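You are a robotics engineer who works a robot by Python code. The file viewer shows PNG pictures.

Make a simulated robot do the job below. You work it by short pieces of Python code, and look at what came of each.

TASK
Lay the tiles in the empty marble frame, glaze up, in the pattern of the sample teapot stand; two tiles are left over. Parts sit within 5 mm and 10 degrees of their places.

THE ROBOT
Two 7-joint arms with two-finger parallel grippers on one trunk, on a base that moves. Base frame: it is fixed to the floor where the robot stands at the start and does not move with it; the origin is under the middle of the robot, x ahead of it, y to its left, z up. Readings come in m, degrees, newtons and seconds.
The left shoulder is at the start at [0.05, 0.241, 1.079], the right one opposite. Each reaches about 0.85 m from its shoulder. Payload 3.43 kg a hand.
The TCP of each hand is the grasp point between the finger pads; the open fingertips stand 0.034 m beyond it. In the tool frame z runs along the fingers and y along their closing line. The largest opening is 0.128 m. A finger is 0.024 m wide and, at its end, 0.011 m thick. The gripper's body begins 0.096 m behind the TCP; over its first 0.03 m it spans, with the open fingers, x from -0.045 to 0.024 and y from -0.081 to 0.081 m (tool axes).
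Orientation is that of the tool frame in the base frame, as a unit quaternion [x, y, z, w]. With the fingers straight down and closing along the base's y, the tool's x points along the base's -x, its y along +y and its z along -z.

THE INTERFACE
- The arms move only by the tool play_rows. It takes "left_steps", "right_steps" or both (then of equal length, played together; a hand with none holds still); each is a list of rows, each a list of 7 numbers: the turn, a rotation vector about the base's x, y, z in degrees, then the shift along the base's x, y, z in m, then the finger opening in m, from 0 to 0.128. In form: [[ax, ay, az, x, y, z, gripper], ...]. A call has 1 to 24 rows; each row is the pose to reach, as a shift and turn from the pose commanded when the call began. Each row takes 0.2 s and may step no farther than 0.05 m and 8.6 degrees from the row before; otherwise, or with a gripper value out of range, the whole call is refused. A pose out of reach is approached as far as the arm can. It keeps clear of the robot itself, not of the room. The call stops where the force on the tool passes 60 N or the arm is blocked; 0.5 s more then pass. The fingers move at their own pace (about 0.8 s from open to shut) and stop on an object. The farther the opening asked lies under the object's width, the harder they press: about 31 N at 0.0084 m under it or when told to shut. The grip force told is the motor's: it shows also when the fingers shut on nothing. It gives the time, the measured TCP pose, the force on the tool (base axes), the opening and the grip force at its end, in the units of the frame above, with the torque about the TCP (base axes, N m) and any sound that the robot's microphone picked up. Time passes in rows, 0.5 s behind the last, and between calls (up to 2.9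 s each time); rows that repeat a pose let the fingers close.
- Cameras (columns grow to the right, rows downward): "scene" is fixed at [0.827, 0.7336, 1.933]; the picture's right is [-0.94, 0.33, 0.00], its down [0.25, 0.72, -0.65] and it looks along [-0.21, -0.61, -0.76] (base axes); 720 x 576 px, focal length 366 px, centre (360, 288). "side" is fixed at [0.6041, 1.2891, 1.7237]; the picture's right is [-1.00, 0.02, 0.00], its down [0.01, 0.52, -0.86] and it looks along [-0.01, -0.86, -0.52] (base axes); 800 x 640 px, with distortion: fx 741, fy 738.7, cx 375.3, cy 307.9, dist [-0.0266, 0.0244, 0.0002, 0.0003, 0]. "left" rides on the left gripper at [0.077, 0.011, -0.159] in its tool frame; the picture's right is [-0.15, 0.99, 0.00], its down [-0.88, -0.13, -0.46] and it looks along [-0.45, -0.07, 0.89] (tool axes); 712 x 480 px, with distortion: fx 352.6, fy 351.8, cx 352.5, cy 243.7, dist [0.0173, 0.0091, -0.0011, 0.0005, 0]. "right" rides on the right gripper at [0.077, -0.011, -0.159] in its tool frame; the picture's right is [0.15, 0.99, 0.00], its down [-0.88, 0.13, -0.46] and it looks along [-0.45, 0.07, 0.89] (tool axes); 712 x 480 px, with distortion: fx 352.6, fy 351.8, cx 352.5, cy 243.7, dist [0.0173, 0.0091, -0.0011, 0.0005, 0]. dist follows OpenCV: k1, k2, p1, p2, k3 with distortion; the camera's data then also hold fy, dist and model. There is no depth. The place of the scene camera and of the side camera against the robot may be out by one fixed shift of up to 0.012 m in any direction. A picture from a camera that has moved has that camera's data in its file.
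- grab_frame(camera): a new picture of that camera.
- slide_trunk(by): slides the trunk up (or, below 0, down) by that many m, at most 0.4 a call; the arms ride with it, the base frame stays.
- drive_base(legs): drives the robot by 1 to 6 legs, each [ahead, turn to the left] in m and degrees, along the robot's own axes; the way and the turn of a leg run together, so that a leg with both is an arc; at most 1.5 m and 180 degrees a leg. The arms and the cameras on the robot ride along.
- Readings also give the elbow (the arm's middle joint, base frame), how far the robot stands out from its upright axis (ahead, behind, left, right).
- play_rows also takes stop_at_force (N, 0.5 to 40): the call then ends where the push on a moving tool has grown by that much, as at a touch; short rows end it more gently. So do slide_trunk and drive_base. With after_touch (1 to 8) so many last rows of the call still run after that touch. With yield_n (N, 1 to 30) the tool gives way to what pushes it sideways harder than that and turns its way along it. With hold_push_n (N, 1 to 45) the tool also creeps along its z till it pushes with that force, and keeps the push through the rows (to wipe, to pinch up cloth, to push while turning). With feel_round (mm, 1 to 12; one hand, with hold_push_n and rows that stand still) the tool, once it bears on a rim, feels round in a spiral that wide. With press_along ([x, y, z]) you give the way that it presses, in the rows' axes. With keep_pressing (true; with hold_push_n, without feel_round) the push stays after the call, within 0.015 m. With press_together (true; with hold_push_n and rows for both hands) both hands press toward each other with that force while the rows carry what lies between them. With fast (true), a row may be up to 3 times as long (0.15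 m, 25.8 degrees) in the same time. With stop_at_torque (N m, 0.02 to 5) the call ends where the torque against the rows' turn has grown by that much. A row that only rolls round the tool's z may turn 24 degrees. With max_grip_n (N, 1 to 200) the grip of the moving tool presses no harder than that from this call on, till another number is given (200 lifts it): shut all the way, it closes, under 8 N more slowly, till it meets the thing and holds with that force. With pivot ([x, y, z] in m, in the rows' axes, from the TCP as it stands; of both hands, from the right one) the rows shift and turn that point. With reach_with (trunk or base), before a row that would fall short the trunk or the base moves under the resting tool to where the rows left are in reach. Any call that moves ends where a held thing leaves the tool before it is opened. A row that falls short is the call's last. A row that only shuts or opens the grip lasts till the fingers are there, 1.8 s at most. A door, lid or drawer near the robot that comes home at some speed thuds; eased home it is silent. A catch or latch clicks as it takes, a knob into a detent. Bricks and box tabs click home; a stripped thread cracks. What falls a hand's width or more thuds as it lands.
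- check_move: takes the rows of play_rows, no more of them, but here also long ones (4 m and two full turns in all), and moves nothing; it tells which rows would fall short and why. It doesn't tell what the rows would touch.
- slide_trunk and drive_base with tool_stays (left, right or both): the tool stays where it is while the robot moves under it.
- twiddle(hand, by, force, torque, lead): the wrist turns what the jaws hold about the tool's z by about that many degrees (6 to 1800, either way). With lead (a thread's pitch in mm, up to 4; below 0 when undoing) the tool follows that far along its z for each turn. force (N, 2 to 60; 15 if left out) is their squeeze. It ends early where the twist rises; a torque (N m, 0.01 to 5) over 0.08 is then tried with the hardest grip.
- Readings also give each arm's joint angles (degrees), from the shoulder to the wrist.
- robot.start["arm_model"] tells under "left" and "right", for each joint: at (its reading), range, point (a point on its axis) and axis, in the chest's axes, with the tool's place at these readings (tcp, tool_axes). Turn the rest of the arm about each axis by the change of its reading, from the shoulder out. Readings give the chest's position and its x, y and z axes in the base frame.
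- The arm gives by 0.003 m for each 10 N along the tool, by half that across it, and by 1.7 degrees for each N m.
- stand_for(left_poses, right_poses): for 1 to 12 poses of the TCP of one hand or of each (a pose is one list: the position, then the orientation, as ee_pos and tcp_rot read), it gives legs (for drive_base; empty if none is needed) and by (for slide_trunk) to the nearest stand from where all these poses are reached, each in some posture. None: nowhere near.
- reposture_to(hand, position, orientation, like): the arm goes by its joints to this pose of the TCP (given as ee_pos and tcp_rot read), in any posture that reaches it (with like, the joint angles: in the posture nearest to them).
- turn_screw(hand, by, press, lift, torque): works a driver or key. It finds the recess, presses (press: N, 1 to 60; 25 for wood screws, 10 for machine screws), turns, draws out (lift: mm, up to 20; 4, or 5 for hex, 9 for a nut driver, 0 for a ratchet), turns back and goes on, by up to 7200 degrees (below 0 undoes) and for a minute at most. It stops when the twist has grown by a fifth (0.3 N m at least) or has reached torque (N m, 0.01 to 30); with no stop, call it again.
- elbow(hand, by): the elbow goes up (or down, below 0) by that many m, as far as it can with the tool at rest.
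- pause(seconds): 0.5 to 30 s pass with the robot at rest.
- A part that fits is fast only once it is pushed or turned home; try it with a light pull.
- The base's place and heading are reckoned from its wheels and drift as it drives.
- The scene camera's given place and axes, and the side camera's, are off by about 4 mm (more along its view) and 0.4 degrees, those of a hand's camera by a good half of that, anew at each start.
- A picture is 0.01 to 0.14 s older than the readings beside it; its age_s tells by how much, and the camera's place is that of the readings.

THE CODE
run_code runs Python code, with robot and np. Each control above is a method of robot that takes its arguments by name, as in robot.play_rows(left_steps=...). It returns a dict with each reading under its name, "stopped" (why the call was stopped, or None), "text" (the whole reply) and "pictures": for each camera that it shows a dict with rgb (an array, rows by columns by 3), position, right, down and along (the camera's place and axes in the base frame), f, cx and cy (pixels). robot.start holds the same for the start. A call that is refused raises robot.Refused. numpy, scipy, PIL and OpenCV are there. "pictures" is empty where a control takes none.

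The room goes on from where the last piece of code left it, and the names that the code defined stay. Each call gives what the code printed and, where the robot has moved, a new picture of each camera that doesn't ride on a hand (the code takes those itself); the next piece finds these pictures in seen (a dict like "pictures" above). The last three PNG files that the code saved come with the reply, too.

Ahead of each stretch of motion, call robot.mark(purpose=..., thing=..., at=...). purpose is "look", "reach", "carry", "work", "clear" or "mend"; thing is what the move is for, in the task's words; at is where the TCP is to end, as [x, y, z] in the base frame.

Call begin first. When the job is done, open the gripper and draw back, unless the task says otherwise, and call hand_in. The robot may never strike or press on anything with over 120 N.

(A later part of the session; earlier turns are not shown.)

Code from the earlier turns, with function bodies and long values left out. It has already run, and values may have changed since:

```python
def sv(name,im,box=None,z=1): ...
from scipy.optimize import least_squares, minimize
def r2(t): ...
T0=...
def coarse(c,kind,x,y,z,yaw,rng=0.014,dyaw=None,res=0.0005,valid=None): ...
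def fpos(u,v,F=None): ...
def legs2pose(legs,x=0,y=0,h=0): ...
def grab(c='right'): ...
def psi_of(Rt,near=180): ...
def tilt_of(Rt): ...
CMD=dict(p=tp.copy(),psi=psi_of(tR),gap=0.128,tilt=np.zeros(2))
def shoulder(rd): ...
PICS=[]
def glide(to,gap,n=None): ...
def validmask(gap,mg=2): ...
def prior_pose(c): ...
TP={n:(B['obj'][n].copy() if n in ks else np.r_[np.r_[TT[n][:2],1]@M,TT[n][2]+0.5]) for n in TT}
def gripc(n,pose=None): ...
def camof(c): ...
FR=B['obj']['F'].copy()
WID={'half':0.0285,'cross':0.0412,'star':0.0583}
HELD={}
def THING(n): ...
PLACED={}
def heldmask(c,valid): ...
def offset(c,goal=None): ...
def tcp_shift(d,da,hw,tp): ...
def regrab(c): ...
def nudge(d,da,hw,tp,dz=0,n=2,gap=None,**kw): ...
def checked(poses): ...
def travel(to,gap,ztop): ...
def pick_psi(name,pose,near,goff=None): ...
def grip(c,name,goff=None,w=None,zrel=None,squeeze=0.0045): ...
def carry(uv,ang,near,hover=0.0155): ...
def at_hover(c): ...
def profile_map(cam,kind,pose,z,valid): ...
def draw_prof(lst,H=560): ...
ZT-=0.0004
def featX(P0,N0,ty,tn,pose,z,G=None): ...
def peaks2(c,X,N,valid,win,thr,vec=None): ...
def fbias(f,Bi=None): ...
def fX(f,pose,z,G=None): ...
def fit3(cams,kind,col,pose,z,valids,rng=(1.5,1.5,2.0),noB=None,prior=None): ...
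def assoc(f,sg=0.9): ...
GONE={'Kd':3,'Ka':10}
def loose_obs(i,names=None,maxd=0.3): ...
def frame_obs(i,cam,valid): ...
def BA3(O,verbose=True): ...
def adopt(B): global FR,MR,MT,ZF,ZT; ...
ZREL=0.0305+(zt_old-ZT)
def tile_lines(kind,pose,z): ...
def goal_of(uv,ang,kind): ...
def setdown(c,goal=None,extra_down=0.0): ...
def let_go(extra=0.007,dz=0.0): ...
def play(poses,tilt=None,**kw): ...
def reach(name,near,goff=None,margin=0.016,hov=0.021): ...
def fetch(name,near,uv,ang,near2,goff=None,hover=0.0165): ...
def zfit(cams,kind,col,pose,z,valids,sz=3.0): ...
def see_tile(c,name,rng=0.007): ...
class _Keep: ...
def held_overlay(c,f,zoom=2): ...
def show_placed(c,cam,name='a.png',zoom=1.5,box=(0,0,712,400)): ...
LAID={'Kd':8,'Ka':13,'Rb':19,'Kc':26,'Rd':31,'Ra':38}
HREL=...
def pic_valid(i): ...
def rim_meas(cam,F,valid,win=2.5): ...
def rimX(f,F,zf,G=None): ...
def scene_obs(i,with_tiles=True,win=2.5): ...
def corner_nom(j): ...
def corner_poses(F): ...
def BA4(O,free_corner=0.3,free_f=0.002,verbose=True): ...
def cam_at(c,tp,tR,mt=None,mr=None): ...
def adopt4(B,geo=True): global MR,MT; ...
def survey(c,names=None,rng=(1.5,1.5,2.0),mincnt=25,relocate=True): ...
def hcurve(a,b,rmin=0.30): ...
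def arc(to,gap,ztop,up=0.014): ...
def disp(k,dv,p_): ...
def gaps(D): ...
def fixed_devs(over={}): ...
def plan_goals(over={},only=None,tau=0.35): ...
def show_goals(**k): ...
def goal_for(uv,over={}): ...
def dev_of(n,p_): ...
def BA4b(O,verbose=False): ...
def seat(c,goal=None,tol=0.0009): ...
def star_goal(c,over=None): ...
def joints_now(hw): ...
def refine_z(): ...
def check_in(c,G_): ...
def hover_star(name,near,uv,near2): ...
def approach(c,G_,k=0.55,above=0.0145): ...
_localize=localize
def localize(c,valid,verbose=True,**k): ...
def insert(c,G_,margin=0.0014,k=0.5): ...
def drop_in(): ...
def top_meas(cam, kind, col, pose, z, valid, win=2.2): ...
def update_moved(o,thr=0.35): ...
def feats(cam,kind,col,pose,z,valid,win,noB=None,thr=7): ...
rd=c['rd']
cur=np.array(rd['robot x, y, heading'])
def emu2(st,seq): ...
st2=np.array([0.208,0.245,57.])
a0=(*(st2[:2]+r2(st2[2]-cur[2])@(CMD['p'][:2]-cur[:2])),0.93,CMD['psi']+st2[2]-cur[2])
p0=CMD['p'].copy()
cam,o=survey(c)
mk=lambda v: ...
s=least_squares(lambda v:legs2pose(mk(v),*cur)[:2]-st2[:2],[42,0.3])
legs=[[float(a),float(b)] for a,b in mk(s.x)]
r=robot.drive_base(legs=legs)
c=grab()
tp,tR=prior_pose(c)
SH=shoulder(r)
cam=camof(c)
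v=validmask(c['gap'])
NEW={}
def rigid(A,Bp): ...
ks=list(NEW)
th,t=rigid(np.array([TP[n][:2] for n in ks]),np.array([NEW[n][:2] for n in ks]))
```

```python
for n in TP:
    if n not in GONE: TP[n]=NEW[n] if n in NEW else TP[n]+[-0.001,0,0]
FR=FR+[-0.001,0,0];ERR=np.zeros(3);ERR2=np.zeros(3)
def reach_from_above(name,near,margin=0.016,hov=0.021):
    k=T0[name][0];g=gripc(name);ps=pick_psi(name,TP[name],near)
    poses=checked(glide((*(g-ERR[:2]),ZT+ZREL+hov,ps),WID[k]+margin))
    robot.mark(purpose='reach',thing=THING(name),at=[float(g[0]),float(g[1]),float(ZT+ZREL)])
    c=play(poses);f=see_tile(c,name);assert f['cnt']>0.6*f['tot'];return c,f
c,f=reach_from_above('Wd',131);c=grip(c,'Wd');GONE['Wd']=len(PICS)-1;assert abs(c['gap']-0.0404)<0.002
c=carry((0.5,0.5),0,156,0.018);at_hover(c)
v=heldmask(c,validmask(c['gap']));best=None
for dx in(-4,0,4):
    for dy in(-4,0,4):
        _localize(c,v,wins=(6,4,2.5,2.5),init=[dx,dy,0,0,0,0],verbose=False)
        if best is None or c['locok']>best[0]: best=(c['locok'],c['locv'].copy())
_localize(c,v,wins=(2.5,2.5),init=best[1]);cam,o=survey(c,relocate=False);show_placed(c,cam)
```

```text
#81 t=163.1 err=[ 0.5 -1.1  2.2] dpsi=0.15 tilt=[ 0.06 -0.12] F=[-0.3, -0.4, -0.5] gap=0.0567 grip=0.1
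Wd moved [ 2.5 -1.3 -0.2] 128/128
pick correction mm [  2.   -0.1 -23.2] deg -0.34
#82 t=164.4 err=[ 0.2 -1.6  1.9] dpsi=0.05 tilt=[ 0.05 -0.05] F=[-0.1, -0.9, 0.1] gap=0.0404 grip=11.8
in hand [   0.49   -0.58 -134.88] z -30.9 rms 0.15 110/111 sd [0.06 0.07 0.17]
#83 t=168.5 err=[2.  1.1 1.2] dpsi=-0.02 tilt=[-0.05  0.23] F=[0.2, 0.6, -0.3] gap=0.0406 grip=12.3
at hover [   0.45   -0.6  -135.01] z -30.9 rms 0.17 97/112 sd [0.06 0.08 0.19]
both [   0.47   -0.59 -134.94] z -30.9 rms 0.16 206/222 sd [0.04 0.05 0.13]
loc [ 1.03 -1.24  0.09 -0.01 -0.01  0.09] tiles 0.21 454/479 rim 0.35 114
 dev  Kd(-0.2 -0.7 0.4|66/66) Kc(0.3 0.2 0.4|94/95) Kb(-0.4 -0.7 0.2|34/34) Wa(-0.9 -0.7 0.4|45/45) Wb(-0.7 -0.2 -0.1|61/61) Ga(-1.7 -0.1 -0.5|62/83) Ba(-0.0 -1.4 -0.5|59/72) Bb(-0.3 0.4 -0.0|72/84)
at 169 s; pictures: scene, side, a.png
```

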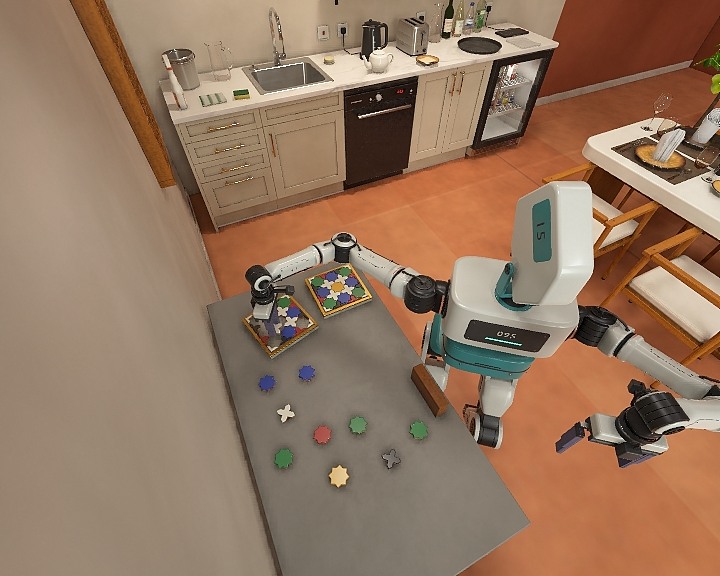

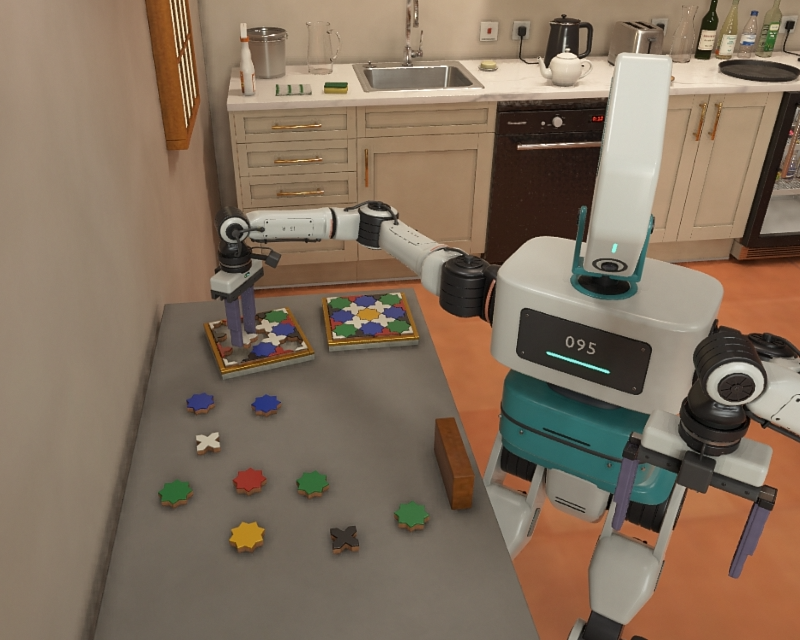

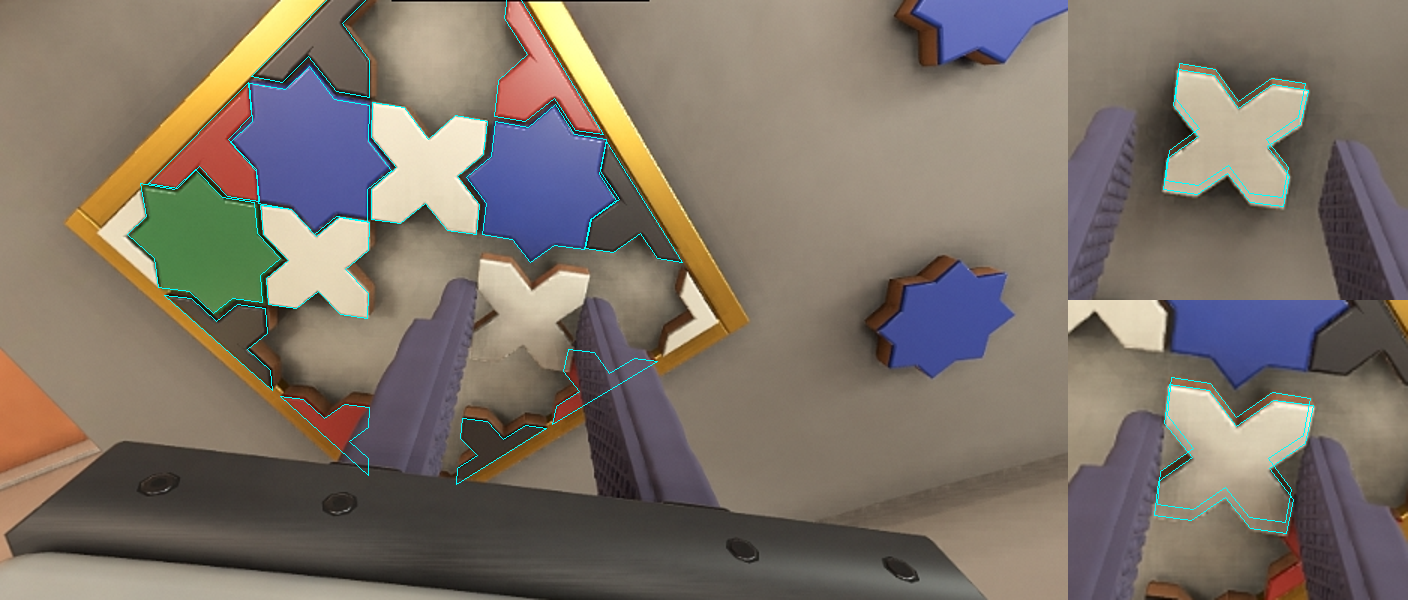

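```python
FR=FR-np.r_[c['locv'][:2]*1e-3-np.array([0.0003,0.0012]),0]
def seat2(c,goal,k=0.4):
    goal=goal.copy();goal[:2]-=r2(CMD['psi']-FR[2])@[0.00015,0]
    d,da,hw,tp=offset(c,goal);e=tp-CMD['p']-ERR2;print('e',np.round(e*1e3,2));d=d+k*np.clip(e,-0.002,0.002)
    assert np.linalg.norm(d[:2])<0.003 and c['locok']>100
    s=tcp_shift(d,da,hw,tp);p0=CMD['p'].copy();h=-d[2]
    hs=[x for x in(0.0152,0.0142) if x<h]+[0.0132,0.0118,0.0098,0.007,0.004,0.0018,0.0008]
    c=play([(*(p0[:2]+s),p0[2]-(h-x),CMD['psi']+da,CMD['gap']) for x in hs],stop_at_force=4.5)
    d,da,hw,tp=offset(c,goal);e=(tp-CMD['p']-ERR2);print('e',np.round(e*1e3,2));d=d+0.3*e
    if not(np.linalg.norm(d[:2])<0.0009 and abs(da)<0.8 and d[2]>-0.0018):
        c=nudge(d*[0.7,0.7,1],da,hw,tp,dz=min(0,d[2]+0.0007),n=2);d,da,hw,tp=offset(c,goal)
    n=HELD['name'];HREL[n]=(HELD['rel'].copy(),HELD['z'])
    c=let_go();LAID[n]=len(PICS)-1;cam,o=survey(c);print('e',np.round((c['loc'][0]-CMD['p']-ERR2)*1e3,2));show_placed(c,cam);update_moved(o);return c
ERR2=np.array([1.8,1.8,1.3])*1e-3
G_=goal_for((0.5,0.5));c=approach(c,G_,k=0.4,above=0.015)
d,da,hw,tp=offset(c,G_);print('loc-cmd',(tp-CMD['p'])*1e3)
```

```text
goal [-0.28  0.09  0.12] least joint 1.44
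loc [ 0.3   1.2   0.09 -0.01 -0.01  0.09] tiles 0.20 454/479 rim 0.37 114
to go mm [ -3.35  -0.03 -19.29] deg 0.16 (frame axes [-3.13  1.21] )
e [ 0.54  0.45 -0.01]
#84 t=169.6 err=[0.2 0.4 0.9] dpsi=-0.26 tilt=[0.01 0.26] F=[0.4, 0.3, -0.9] gap=0.0406 grip=12.3
loc [ 0.17  1.59  0.78 -0.02 -0.01  0.09] tiles 0.17 435/461 rim 0.34 112
to go mm [  1.69   0.08 -15.42] deg 0.21 (frame axes [ 1.6  -0.55] )
loc-cmd [0.4084 1.9893 1.7143]
at 170 s; pictures: scene, side
```

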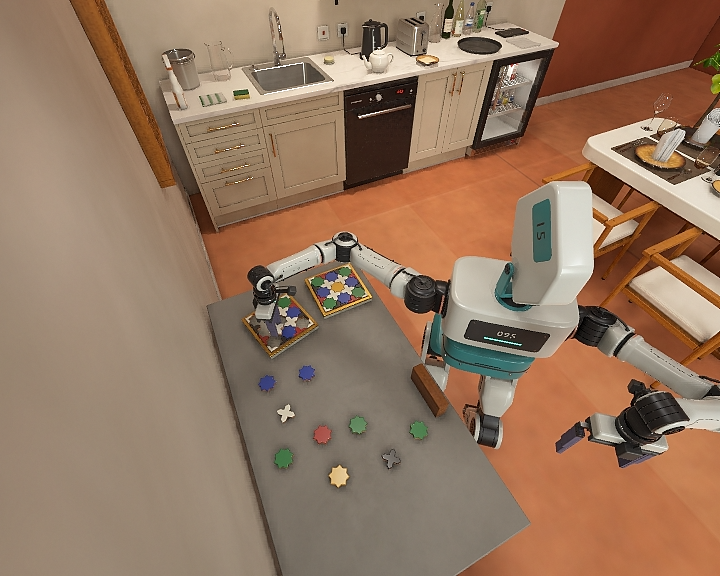

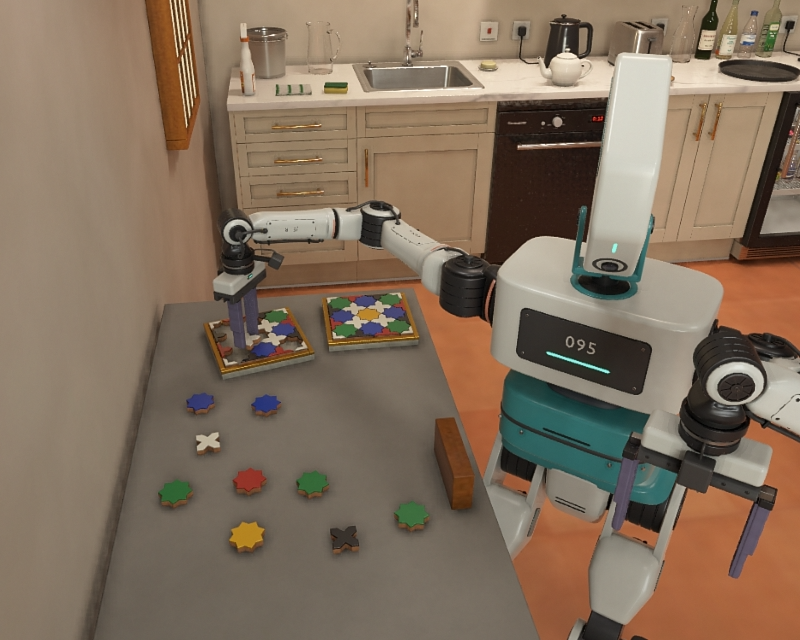

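```python
ERR2=np.array([0.95,2.0,1.4])*1e-3;ERR=ERR2.copy()
c=seat2(c,G_,k=0.8);G=show_goals()
```

```text
loc [ 0.17  1.59  0.79 -0.02 -0.01  0.09] tiles 0.17 435/461 rim 0.35 112
to go mm [  1.83   0.02 -15.42] deg 0.21 (frame axes [ 1.71 -0.65] )
e [-0.54 -0.01  0.31]
#85 t=171.4 err=[ 1.5 -0.6  0.7] dpsi=-0.02 tilt=[0.15 0.16] F=[-0.2, 0.8, 0.2] gap=0.0406 grip=12.3
loc [-0.82  1.84 -0.07  0.01  0.01  0.07] tiles 0.16 401/424 rim 0.37 106
to go mm [-0.03  0.86  0.08] deg -0.23 (frame axes [0.29 0.81] )
e [-0.26 -0.78 -0.81]
#86 t=172.4 err=[ 1.9 -0.7  0.4] dpsi=-0.00 tilt=[0.13 0.16] F=[-0.5, 0.1, -0.1] gap=0.0476 grip=0.0
loc [-0.76  1.79 -0.06  0.01 -0.    0.04] tiles 0.18 390/411 rim 0.40 107
 dev  Kd(-0.2 -0.7 0.3|64/65) Kc(0.4 0.2 0.5|65/65) Rd(0.3 0.2 -0.3|35/41) Kb(-0.5 -0.5 -0.3|33/33) Wa(-1.0 -0.7 0.4|45/45) Wb(-0.8 -0.2 -0.1|54/56) Ga(-1.7 -0.2 -0.6|70/92) Ba(-0.0 -1.2 -0.4|68/83) Bb(-0.3 0.4 -0.0|62/72) Wd(-0.2 -0.9 0.3|71/80)
e [ 0.14 -0.86 -1.01]
{(-1, 1): ([-0.5, -0.3, -0.3], 1.05), (0, -1): ([-0.1, -0.3, 0.4], 1.23), (0, 0): ([-0.4, -0.6, -0.0], 1.03), (1, -1): ([0.4, 0.2, 0.2], 1.05), (1, 0): ([0.2, -0.2, 0.6], 1.0), (1, 1): ([-0.4, 0.0, 0.5], 1.21), (0.5, -0.5): ([0.0, -0.2, 0.3], 1.21)}
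at 172 s; pictures: scene, side, a.png
```

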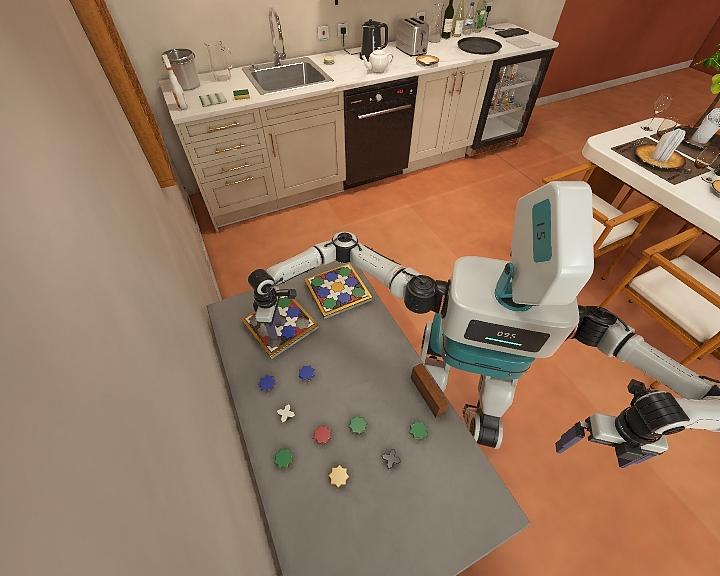

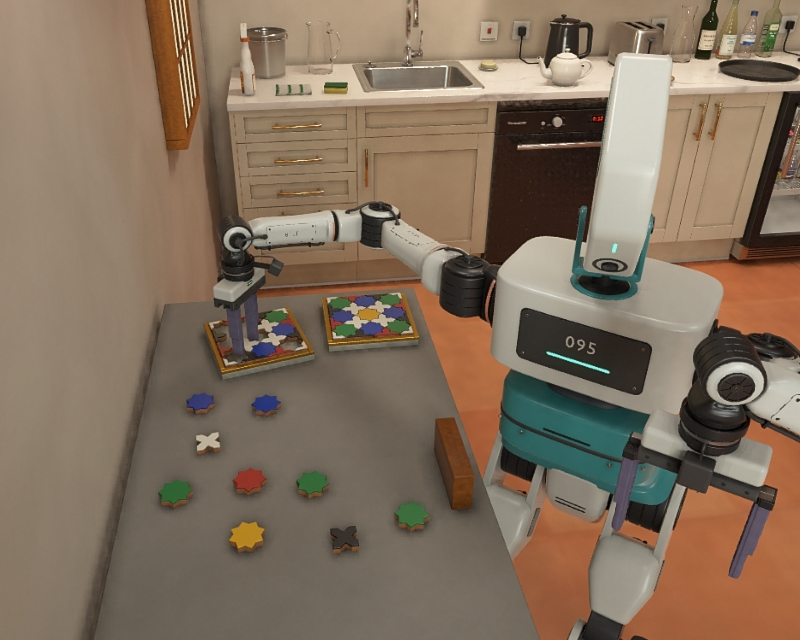

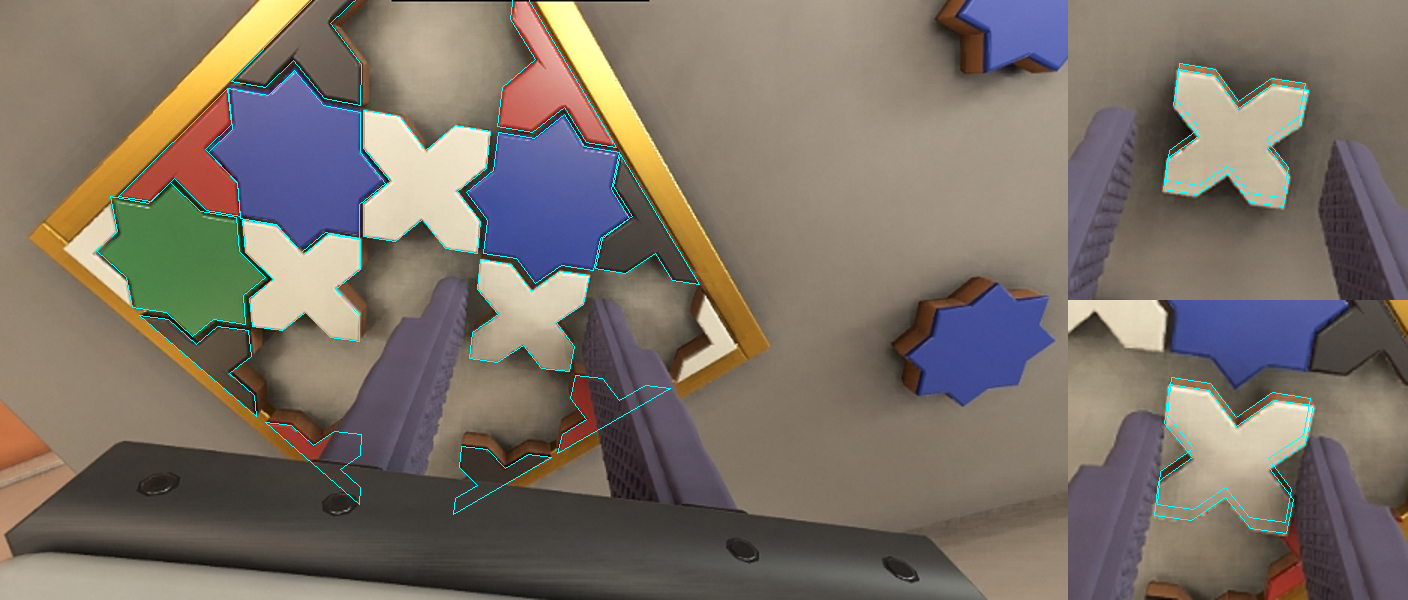

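```python
ERR2=np.array([0.9,1.5,0.9])*1e-3;ERR=ERR2.copy();PLACED['Wd'].setdefault('good',PLACED['Wd']['pose'].copy())
c=fetch('Wc',193,(0.5,-0.5),0,156,hover=0.017)
G_=goal_for((0.5,-0.5));d,da,hw,tp=offset(c,G_);e=tp-CMD['p']-ERR2;print('e',e*1e3)
if np.linalg.norm(d[:2])>0.0015 or np.linalg.norm(e[:2])>0.0015: c=approach(c,G_,k=0.65,above=0.015)
c=seat2(c,G_,k=0.55);G=show_goals()
```

```text
#87 t=175.2 err=[-0.9  0.5 -0.9] dpsi=-0.02 tilt=[0.25 0.18] F=[-0.3, 0.1, -1.1] gap=0.0575 grip=0.1
Wc moved [-0.4  0.2  0.6] 126/128
pick correction mm [  1.2   1.1 -20.1] deg 0.67
#88 t=176.9 err=[ 1.   0.5 -0.6] dpsi=0.01 tilt=[0.19 0.2 ] F=[0.4, -0.5, 0.0] gap=0.0403 grip=12.0
in hand [   0.91   -0.58 -225.11] z -31.2 rms 0.26 106/113 sd [0.06 0.07 0.18]
#89 t=179.9 err=[ 1.6 -0.3 -0.4] dpsi=0.06 tilt=[0.36 0.1 ] F=[0.4, -0.8, 0.0] gap=0.0403 grip=12.7
at hover [   0.99   -0.59 -225.16] z -31.2 rms 0.25 99/113 sd [0.06 0.08 0.18]
both [   0.94   -0.59 -225.12] z -31.2 rms 0.24 205/226 sd [0.04 0.05 0.13]
goal [ 0.01 -0.23  0.35] least joint 1.21
loc [-0.05  1.56  0.22 -0.01 -0.    0.03] tiles 0.23 549/596 rim 0.39 105
to go mm [ -0.75  -0.07 -15.87] deg 0.31 (frame axes [-0.73  0.21] )
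e [ 0.6641 -0.2486 -1.1292]
loc [-0.05  1.56  0.22 -0.01 -0.    0.03] tiles 0.23 549/596 rim 0.39 105
to go mm [ -0.62  -0.13 -15.87] deg 0.31 (frame axes [-0.62  0.11] )
e [ 0.66 -0.25 -1.13]
#90 t=181.9 err=[ 0.9 -0.9  1.9] dpsi=-0.22 tilt=[0.22 0.08] F=[0.2, -0.3, -0.9] gap=0.0403 grip=12.6
loc [-0.92  1.91  0.05  0.03 -0.04  0.15] tiles 0.28 522/590 rim 0.31 97
to go mm [ 1.3   0.39 -2.31] deg 0.18 (frame axes [ 1.35 -0.12] )
e [-0.95 -0.53  1.  ]
#91 t=182.4 err=[ 0.1 -0.4  1.3] dpsi=0.08 tilt=[0.34 0.1 ] F=[-0.2, -0.5, -0.2] gap=0.0403 grip=12.7
loc [ 0.43  1.78 -0.06 -0.03  0.    0.09] tiles 0.22 547/594 rim 0.43 96
to go mm [ 0.05 -0.17 -0.38] deg -0.24 (frame axes [-0.02 -0.18] )
#92 t=183.2 err=[ 0.1 -0.2  1.4] dpsi=0.09 tilt=[0.37 0.11] F=[0.7, -1.2, -0.2] gap=0.0477 grip=0.0
loc [ 0.38  1.76  0.   -0.02  0.04  0.05] tiles 0.22 552/602 rim 0.43 97
 dev  Kd(-0.2 -0.6 0.3|67/67) Ka(-1.6 0.1 0.1|57/60) Kc(0.5 0.3 0.1|43/43) Rd(0.3 0.2 -0.3|75/84) Wa(-0.9 -0.7 0.3|32/32) Wb(-0.7 -0.1 0.1|44/44) Ga(-1.3 0.0 -0.3|56/72) Ba(-0.0 -1.4 -0.2|47/52) Bb(-0.4 0.5 0.3|54/62) Wd(-0.3 -0.8 0.5|87/88) Wc(0.3 -0.2 0.6|119/128)
e [-0.46  0.06  0.52]
{(-1, 1): ([-0.5, -0.3, -0.3], 1.05), (0, -1): ([0.0, -0.3, 0.4], 1.25), (0, 0): ([-0.4, -0.6, -0.0], 1.04), (1, -1): ([0.5, 0.2, 0.1], 1.02), (1, 0): ([0.3, -0.2, 0.6], 0.94), (1, 1): ([-0.4, 0.0, 0.5], 1.21)}
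at 183 s; pictures: scene, side, a.png
```

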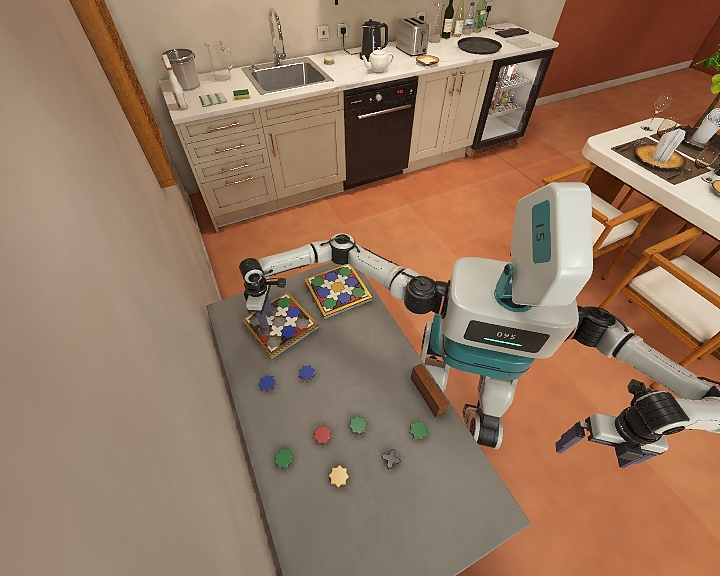

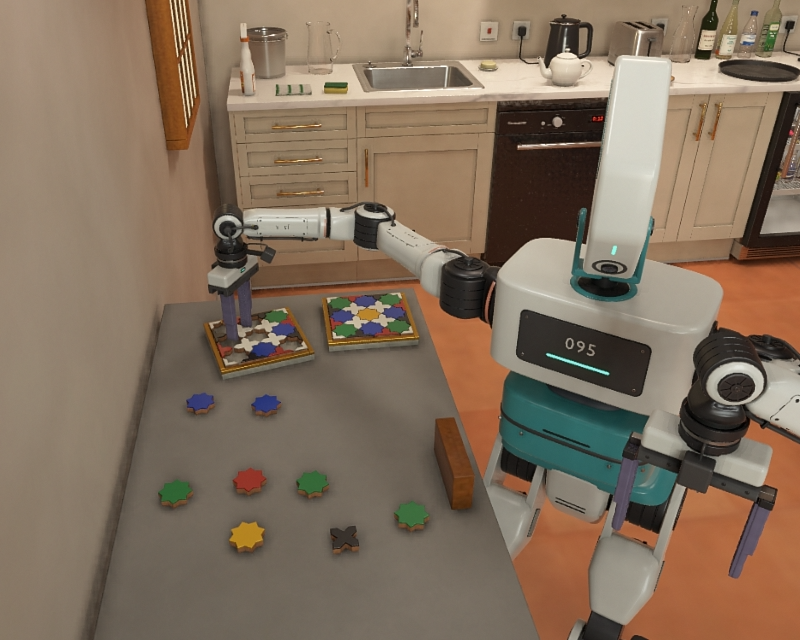

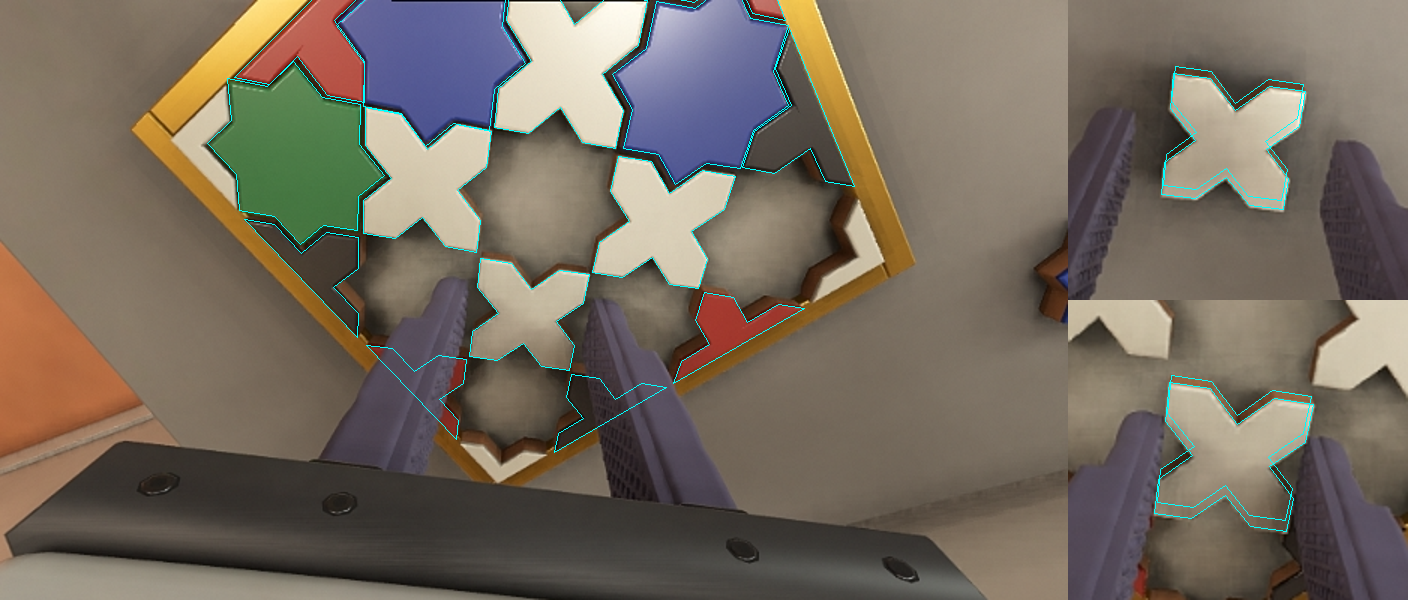

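```python
from PIL import Image
s=robot.grab_frame(camera='side');im=s['pictures']['side']['rgb']
Image.fromarray(im).save('/tmp/side_now.png')
s2=robot.grab_frame(camera='right');Image.fromarray(s2['pictures']['right']['rgb']).save('/tmp/right_now.png')
```

```text
at 183 s; pictures: side_now.png, right_now.png
```

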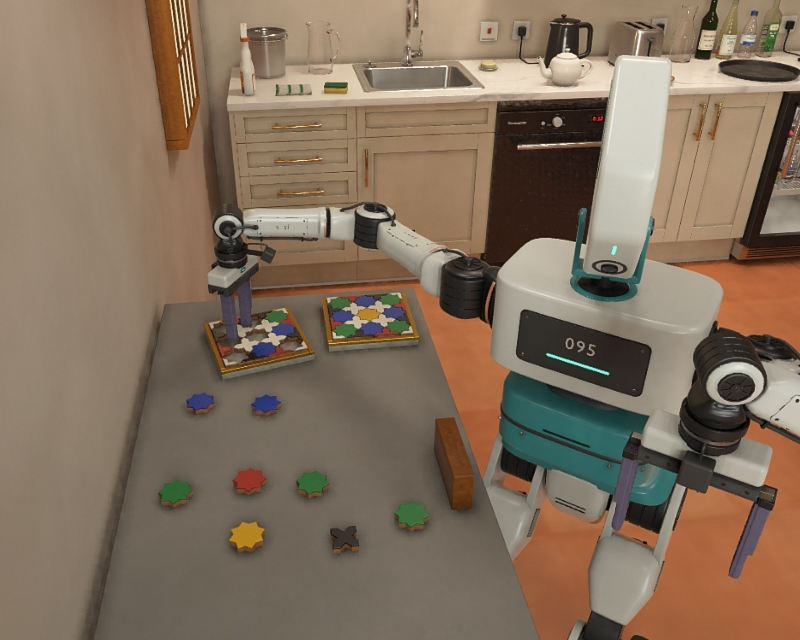

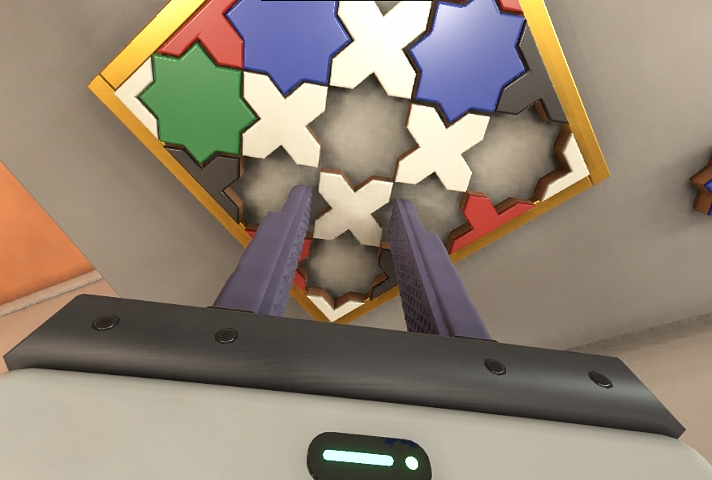

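```python
c,o=hover_star('Bc',140,(0,-1),134); update_moved(o); G_=star_goal(c); d,da,hw,tp=offset(c,G_)
print('e',np.round((tp-CMD['p']-ERR2)*1e3,2),'least joint now %.2f'%joints_now(hw))
```

```text
#93 t=185.7 err=[ 0.1 -1.2 -2.2] dpsi=-0.34 tilt=[ 0.07 -0.3 ] F=[-0.4, 1.1, -0.4] gap=0.0697 grip=0.1
Bc moved [-0.9 -0.1  0.1] 92/107
pick correction mm [ -0.2   2.6 -18.8] deg 0.42
#94 t=187.6 err=[ 1.2 -0.9  1.3] dpsi=-0.32 tilt=[ 0.21 -0.19] F=[0.6, 0.4, 3.8] gap=0.0524 grip=12.6
in hand [   1.18   -0.46 -113.  ] z -32.8 rms 0.19 86/98 sd [0.06 0.09 0.2 ]
#95 t=190.2 err=[-0.6 -1.6  1.6] dpsi=-0.06 tilt=[0.14 0.13] F=[-0.3, 0.1, -0.7] gap=0.0524 grip=12.2
at hover [   1.18   -0.43 -113.12] z -32.8 rms 0.22 92/99 sd [0.06 0.08 0.19]
both [   1.18   -0.45 -113.06] z -32.8 rms 0.19 176/196 sd [0.04 0.06 0.14]
held z -32.75 -> -33.11
 dev  Ka(-1.4 0.2 -0.0|28/30) Kc(0.4 0.2 0.4|81/81) Rd(0.3 0.3 -0.3|95/96) Ga(-1.5 -0.0 -0.5|61/78) Ba(0.3 -0.3 -1.8|66/78) Bb(-0.4 0.5 -0.0|41/44) Wd(-0.3 -0.8 0.5|75/75) Wc(0.3 -0.1 0.7|62/62)
goal [ 0.02 -0.26  0.37] least joint 1.25
loc [-0.22  2.95  0.28 -0.01  0.02  0.01] tiles 0.19 474/503 rim 0.35 98
to go mm [  1.7   -0.18 -17.64] deg 0.39 (frame axes [ 1.52 -0.79] )
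e [-1.73 -0.11  1.  ] least joint now 0.22
at 190 s; pictures: scene, side, a.png
```

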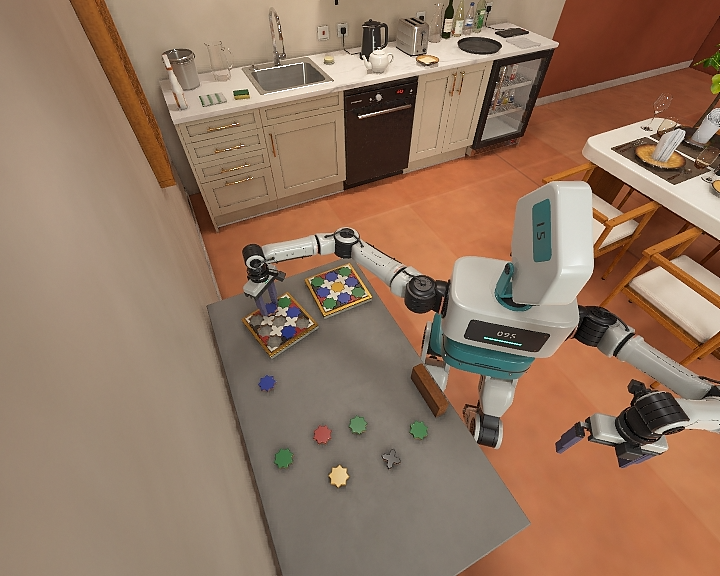

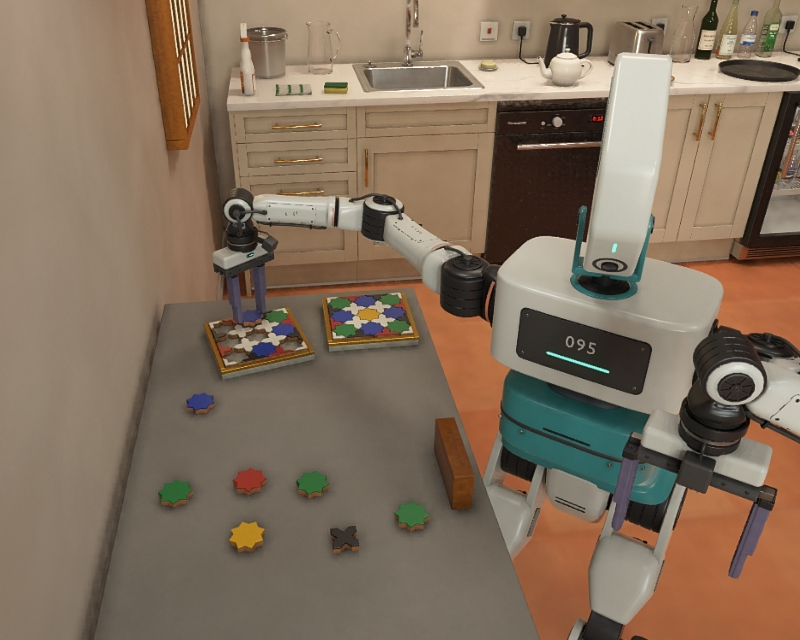

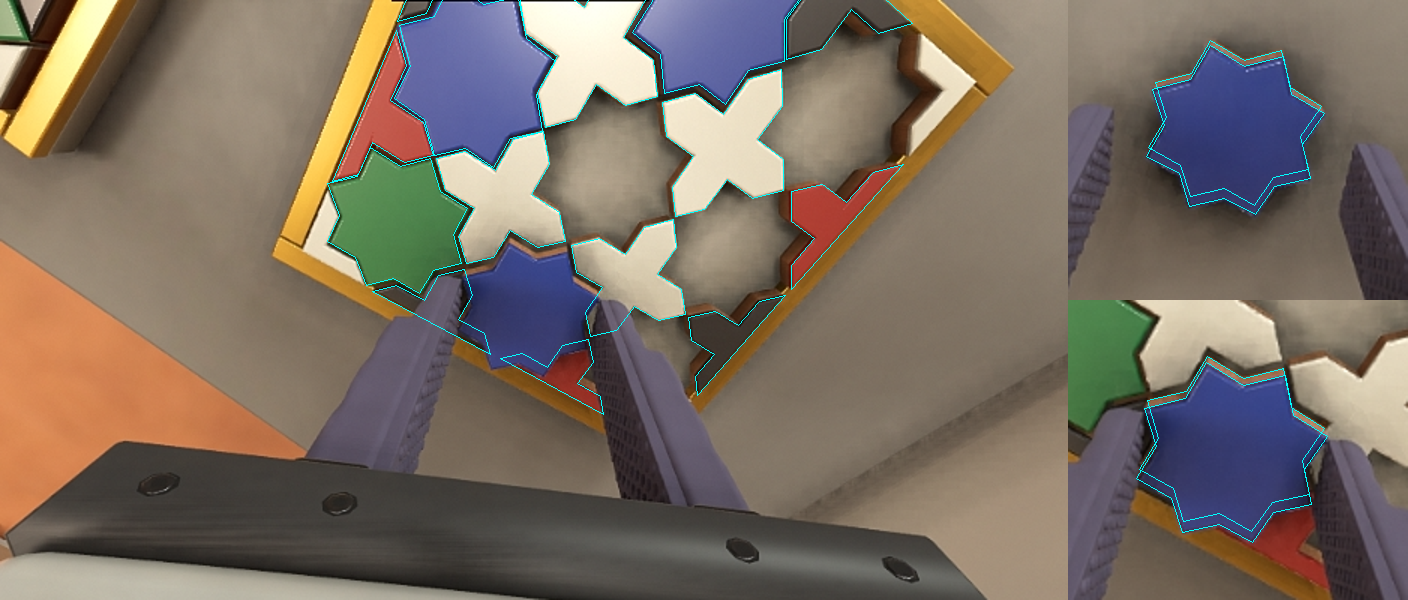

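```python
c=approach(c,G_,k=0.55); d,da,hw,tp=offset(c,G_)
print('e',np.round((tp-CMD['p']-ERR2)*1e3,2),'least joint now %.2f'%joints_now(hw))
```

```text
loc [-0.22  2.95  0.28 -0.01  0.02  0.01] tiles 0.19 474/503 rim 0.35 98
to go mm [  1.7   -0.18 -17.64] deg 0.39 (frame axes [ 1.52 -0.79] )
e [-1.73 -0.11  1.  ]
#96 t=191.0 err=[0.5 0.3 2.2] dpsi=0.03 tilt=[0.12 0.13] F=[-0.3, 0.2, -0.8] gap=0.0524 grip=12.7
loc [ 0.02  1.63 -0.43  0.    0.02  0.17] tiles 0.22 498/541 rim 0.35 97
to go mm [ -0.4   -0.54 -14.88] deg -0.13 (frame axes [-0.57 -0.36] )
e [-0.42  0.46  0.83] least joint now 0.92
at 191 s; pictures: scene, side
```

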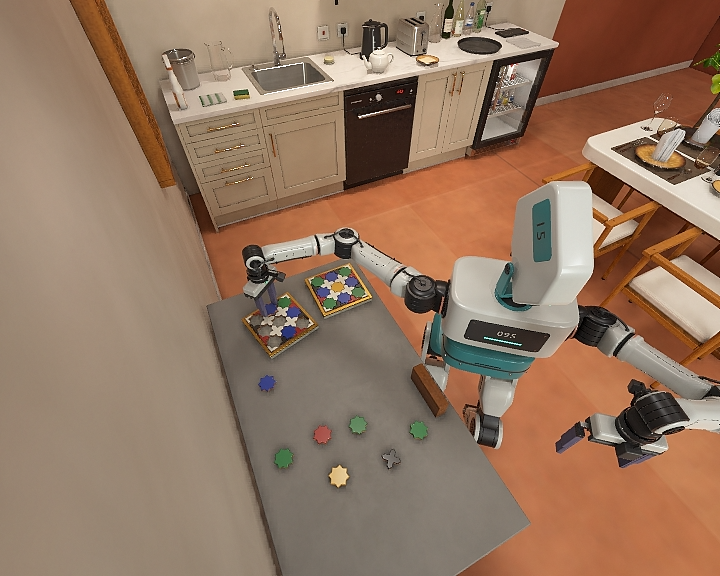

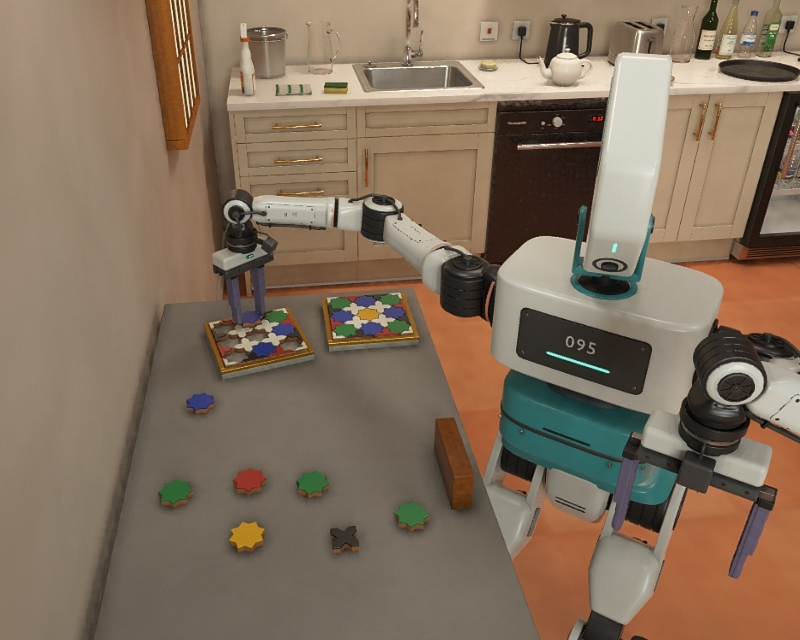

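```python
c=insert(c,G_,k=0.4); f,d,da,hw,tp=check_in(c,G_)
```

```text
loc [ 0.02  1.63 -0.43  0.    0.02  0.17] tiles 0.22 498/541 rim 0.35 97
to go mm [ -0.4   -0.54 -14.88] deg -0.13 (frame axes [-0.57 -0.36] )
e [-0.42  0.46  0.83]
#97 t=192.8 err=[ 1.1 -0.5  2. ] dpsi=0.20 tilt=[0.13 0.11] F=[-0.6, 0.2, -0.6] gap=0.0524 grip=12.2
inserted [   1.07   -0.67 -112.72] z -33.1 rms 0.37 76/98 sd [0.07 0.09 0.22]
  slip [ 0.03 -0.19  0.34]
loc [-0.25  2.15 -0.15 -0.02  0.01  0.07] tiles 0.19 491/521 rim 0.41 95
to go mm [-0.15  0.24 -4.77] deg -0.05 (frame axes [-0.05  0.28] )
e [-0.09  0.13  0.98] finger gap to tops 1.88 least joint 0.98
at 193 s; pictures: scene, side
```

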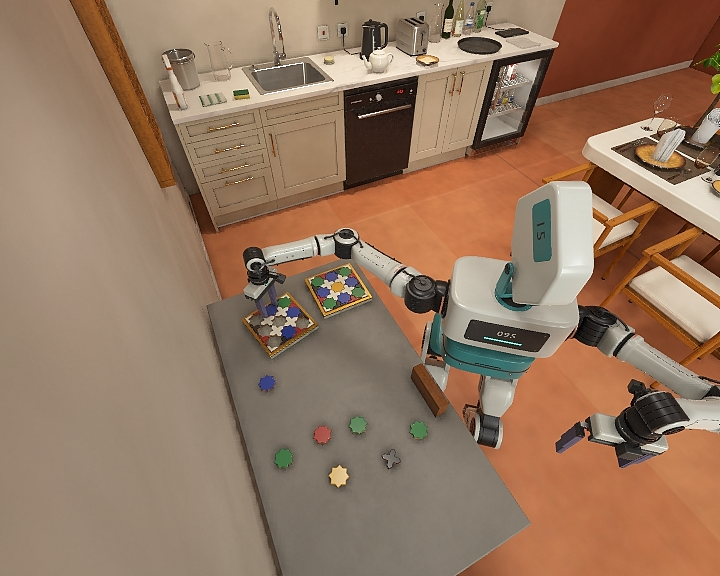

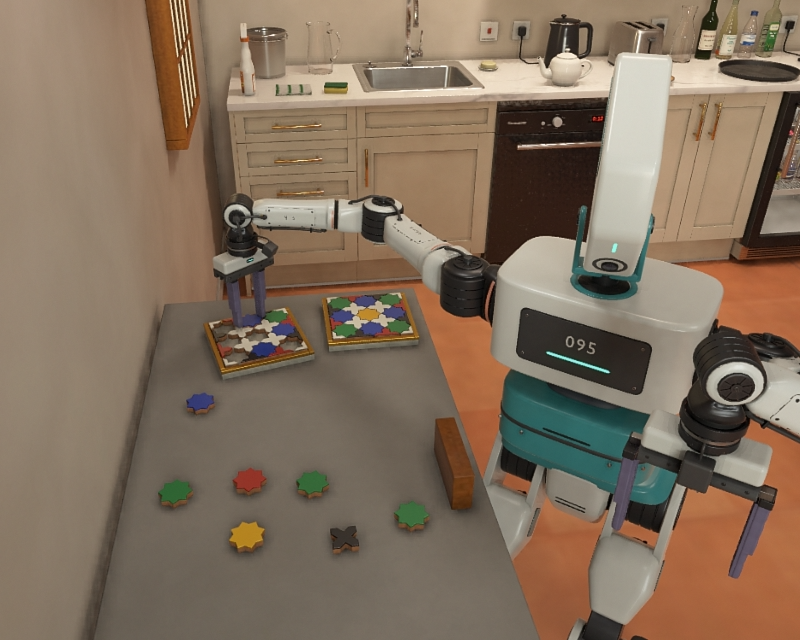

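```python
c,o=drop_in()
```

```text
#98 t=193.5 err=[ 0.7 -0.8  1.7] dpsi=-0.31 tilt=[0.11 0.09] F=[-0.1, -1.2, 0.3] gap=0.0603 grip=0.0
loc [0.13 2.48 0.12 0.02 0.02 0.08] tiles 0.19 496/523 rim 0.45 96
 dev  Kc(0.4 0.3 0.4|74/75) Rd(0.4 0.3 -0.4|96/96) Ra(0.9 -0.1 -0.4|48/56) Ga(-1.3 -0.1 -1.1|46/68) Ba(-1.4 -1.2 -0.3|67/74) Bb(-0.4 0.5 0.1|39/41) Wd(-0.2 -0.8 0.5|75/76) Wc(0.3 -0.1 0.7|56/56) Bc(0.3 -0.8 -0.1|65/83)
height over its place 0.6 +- 0.6 mm
at 194 s; pictures: scene, side, a.png
```

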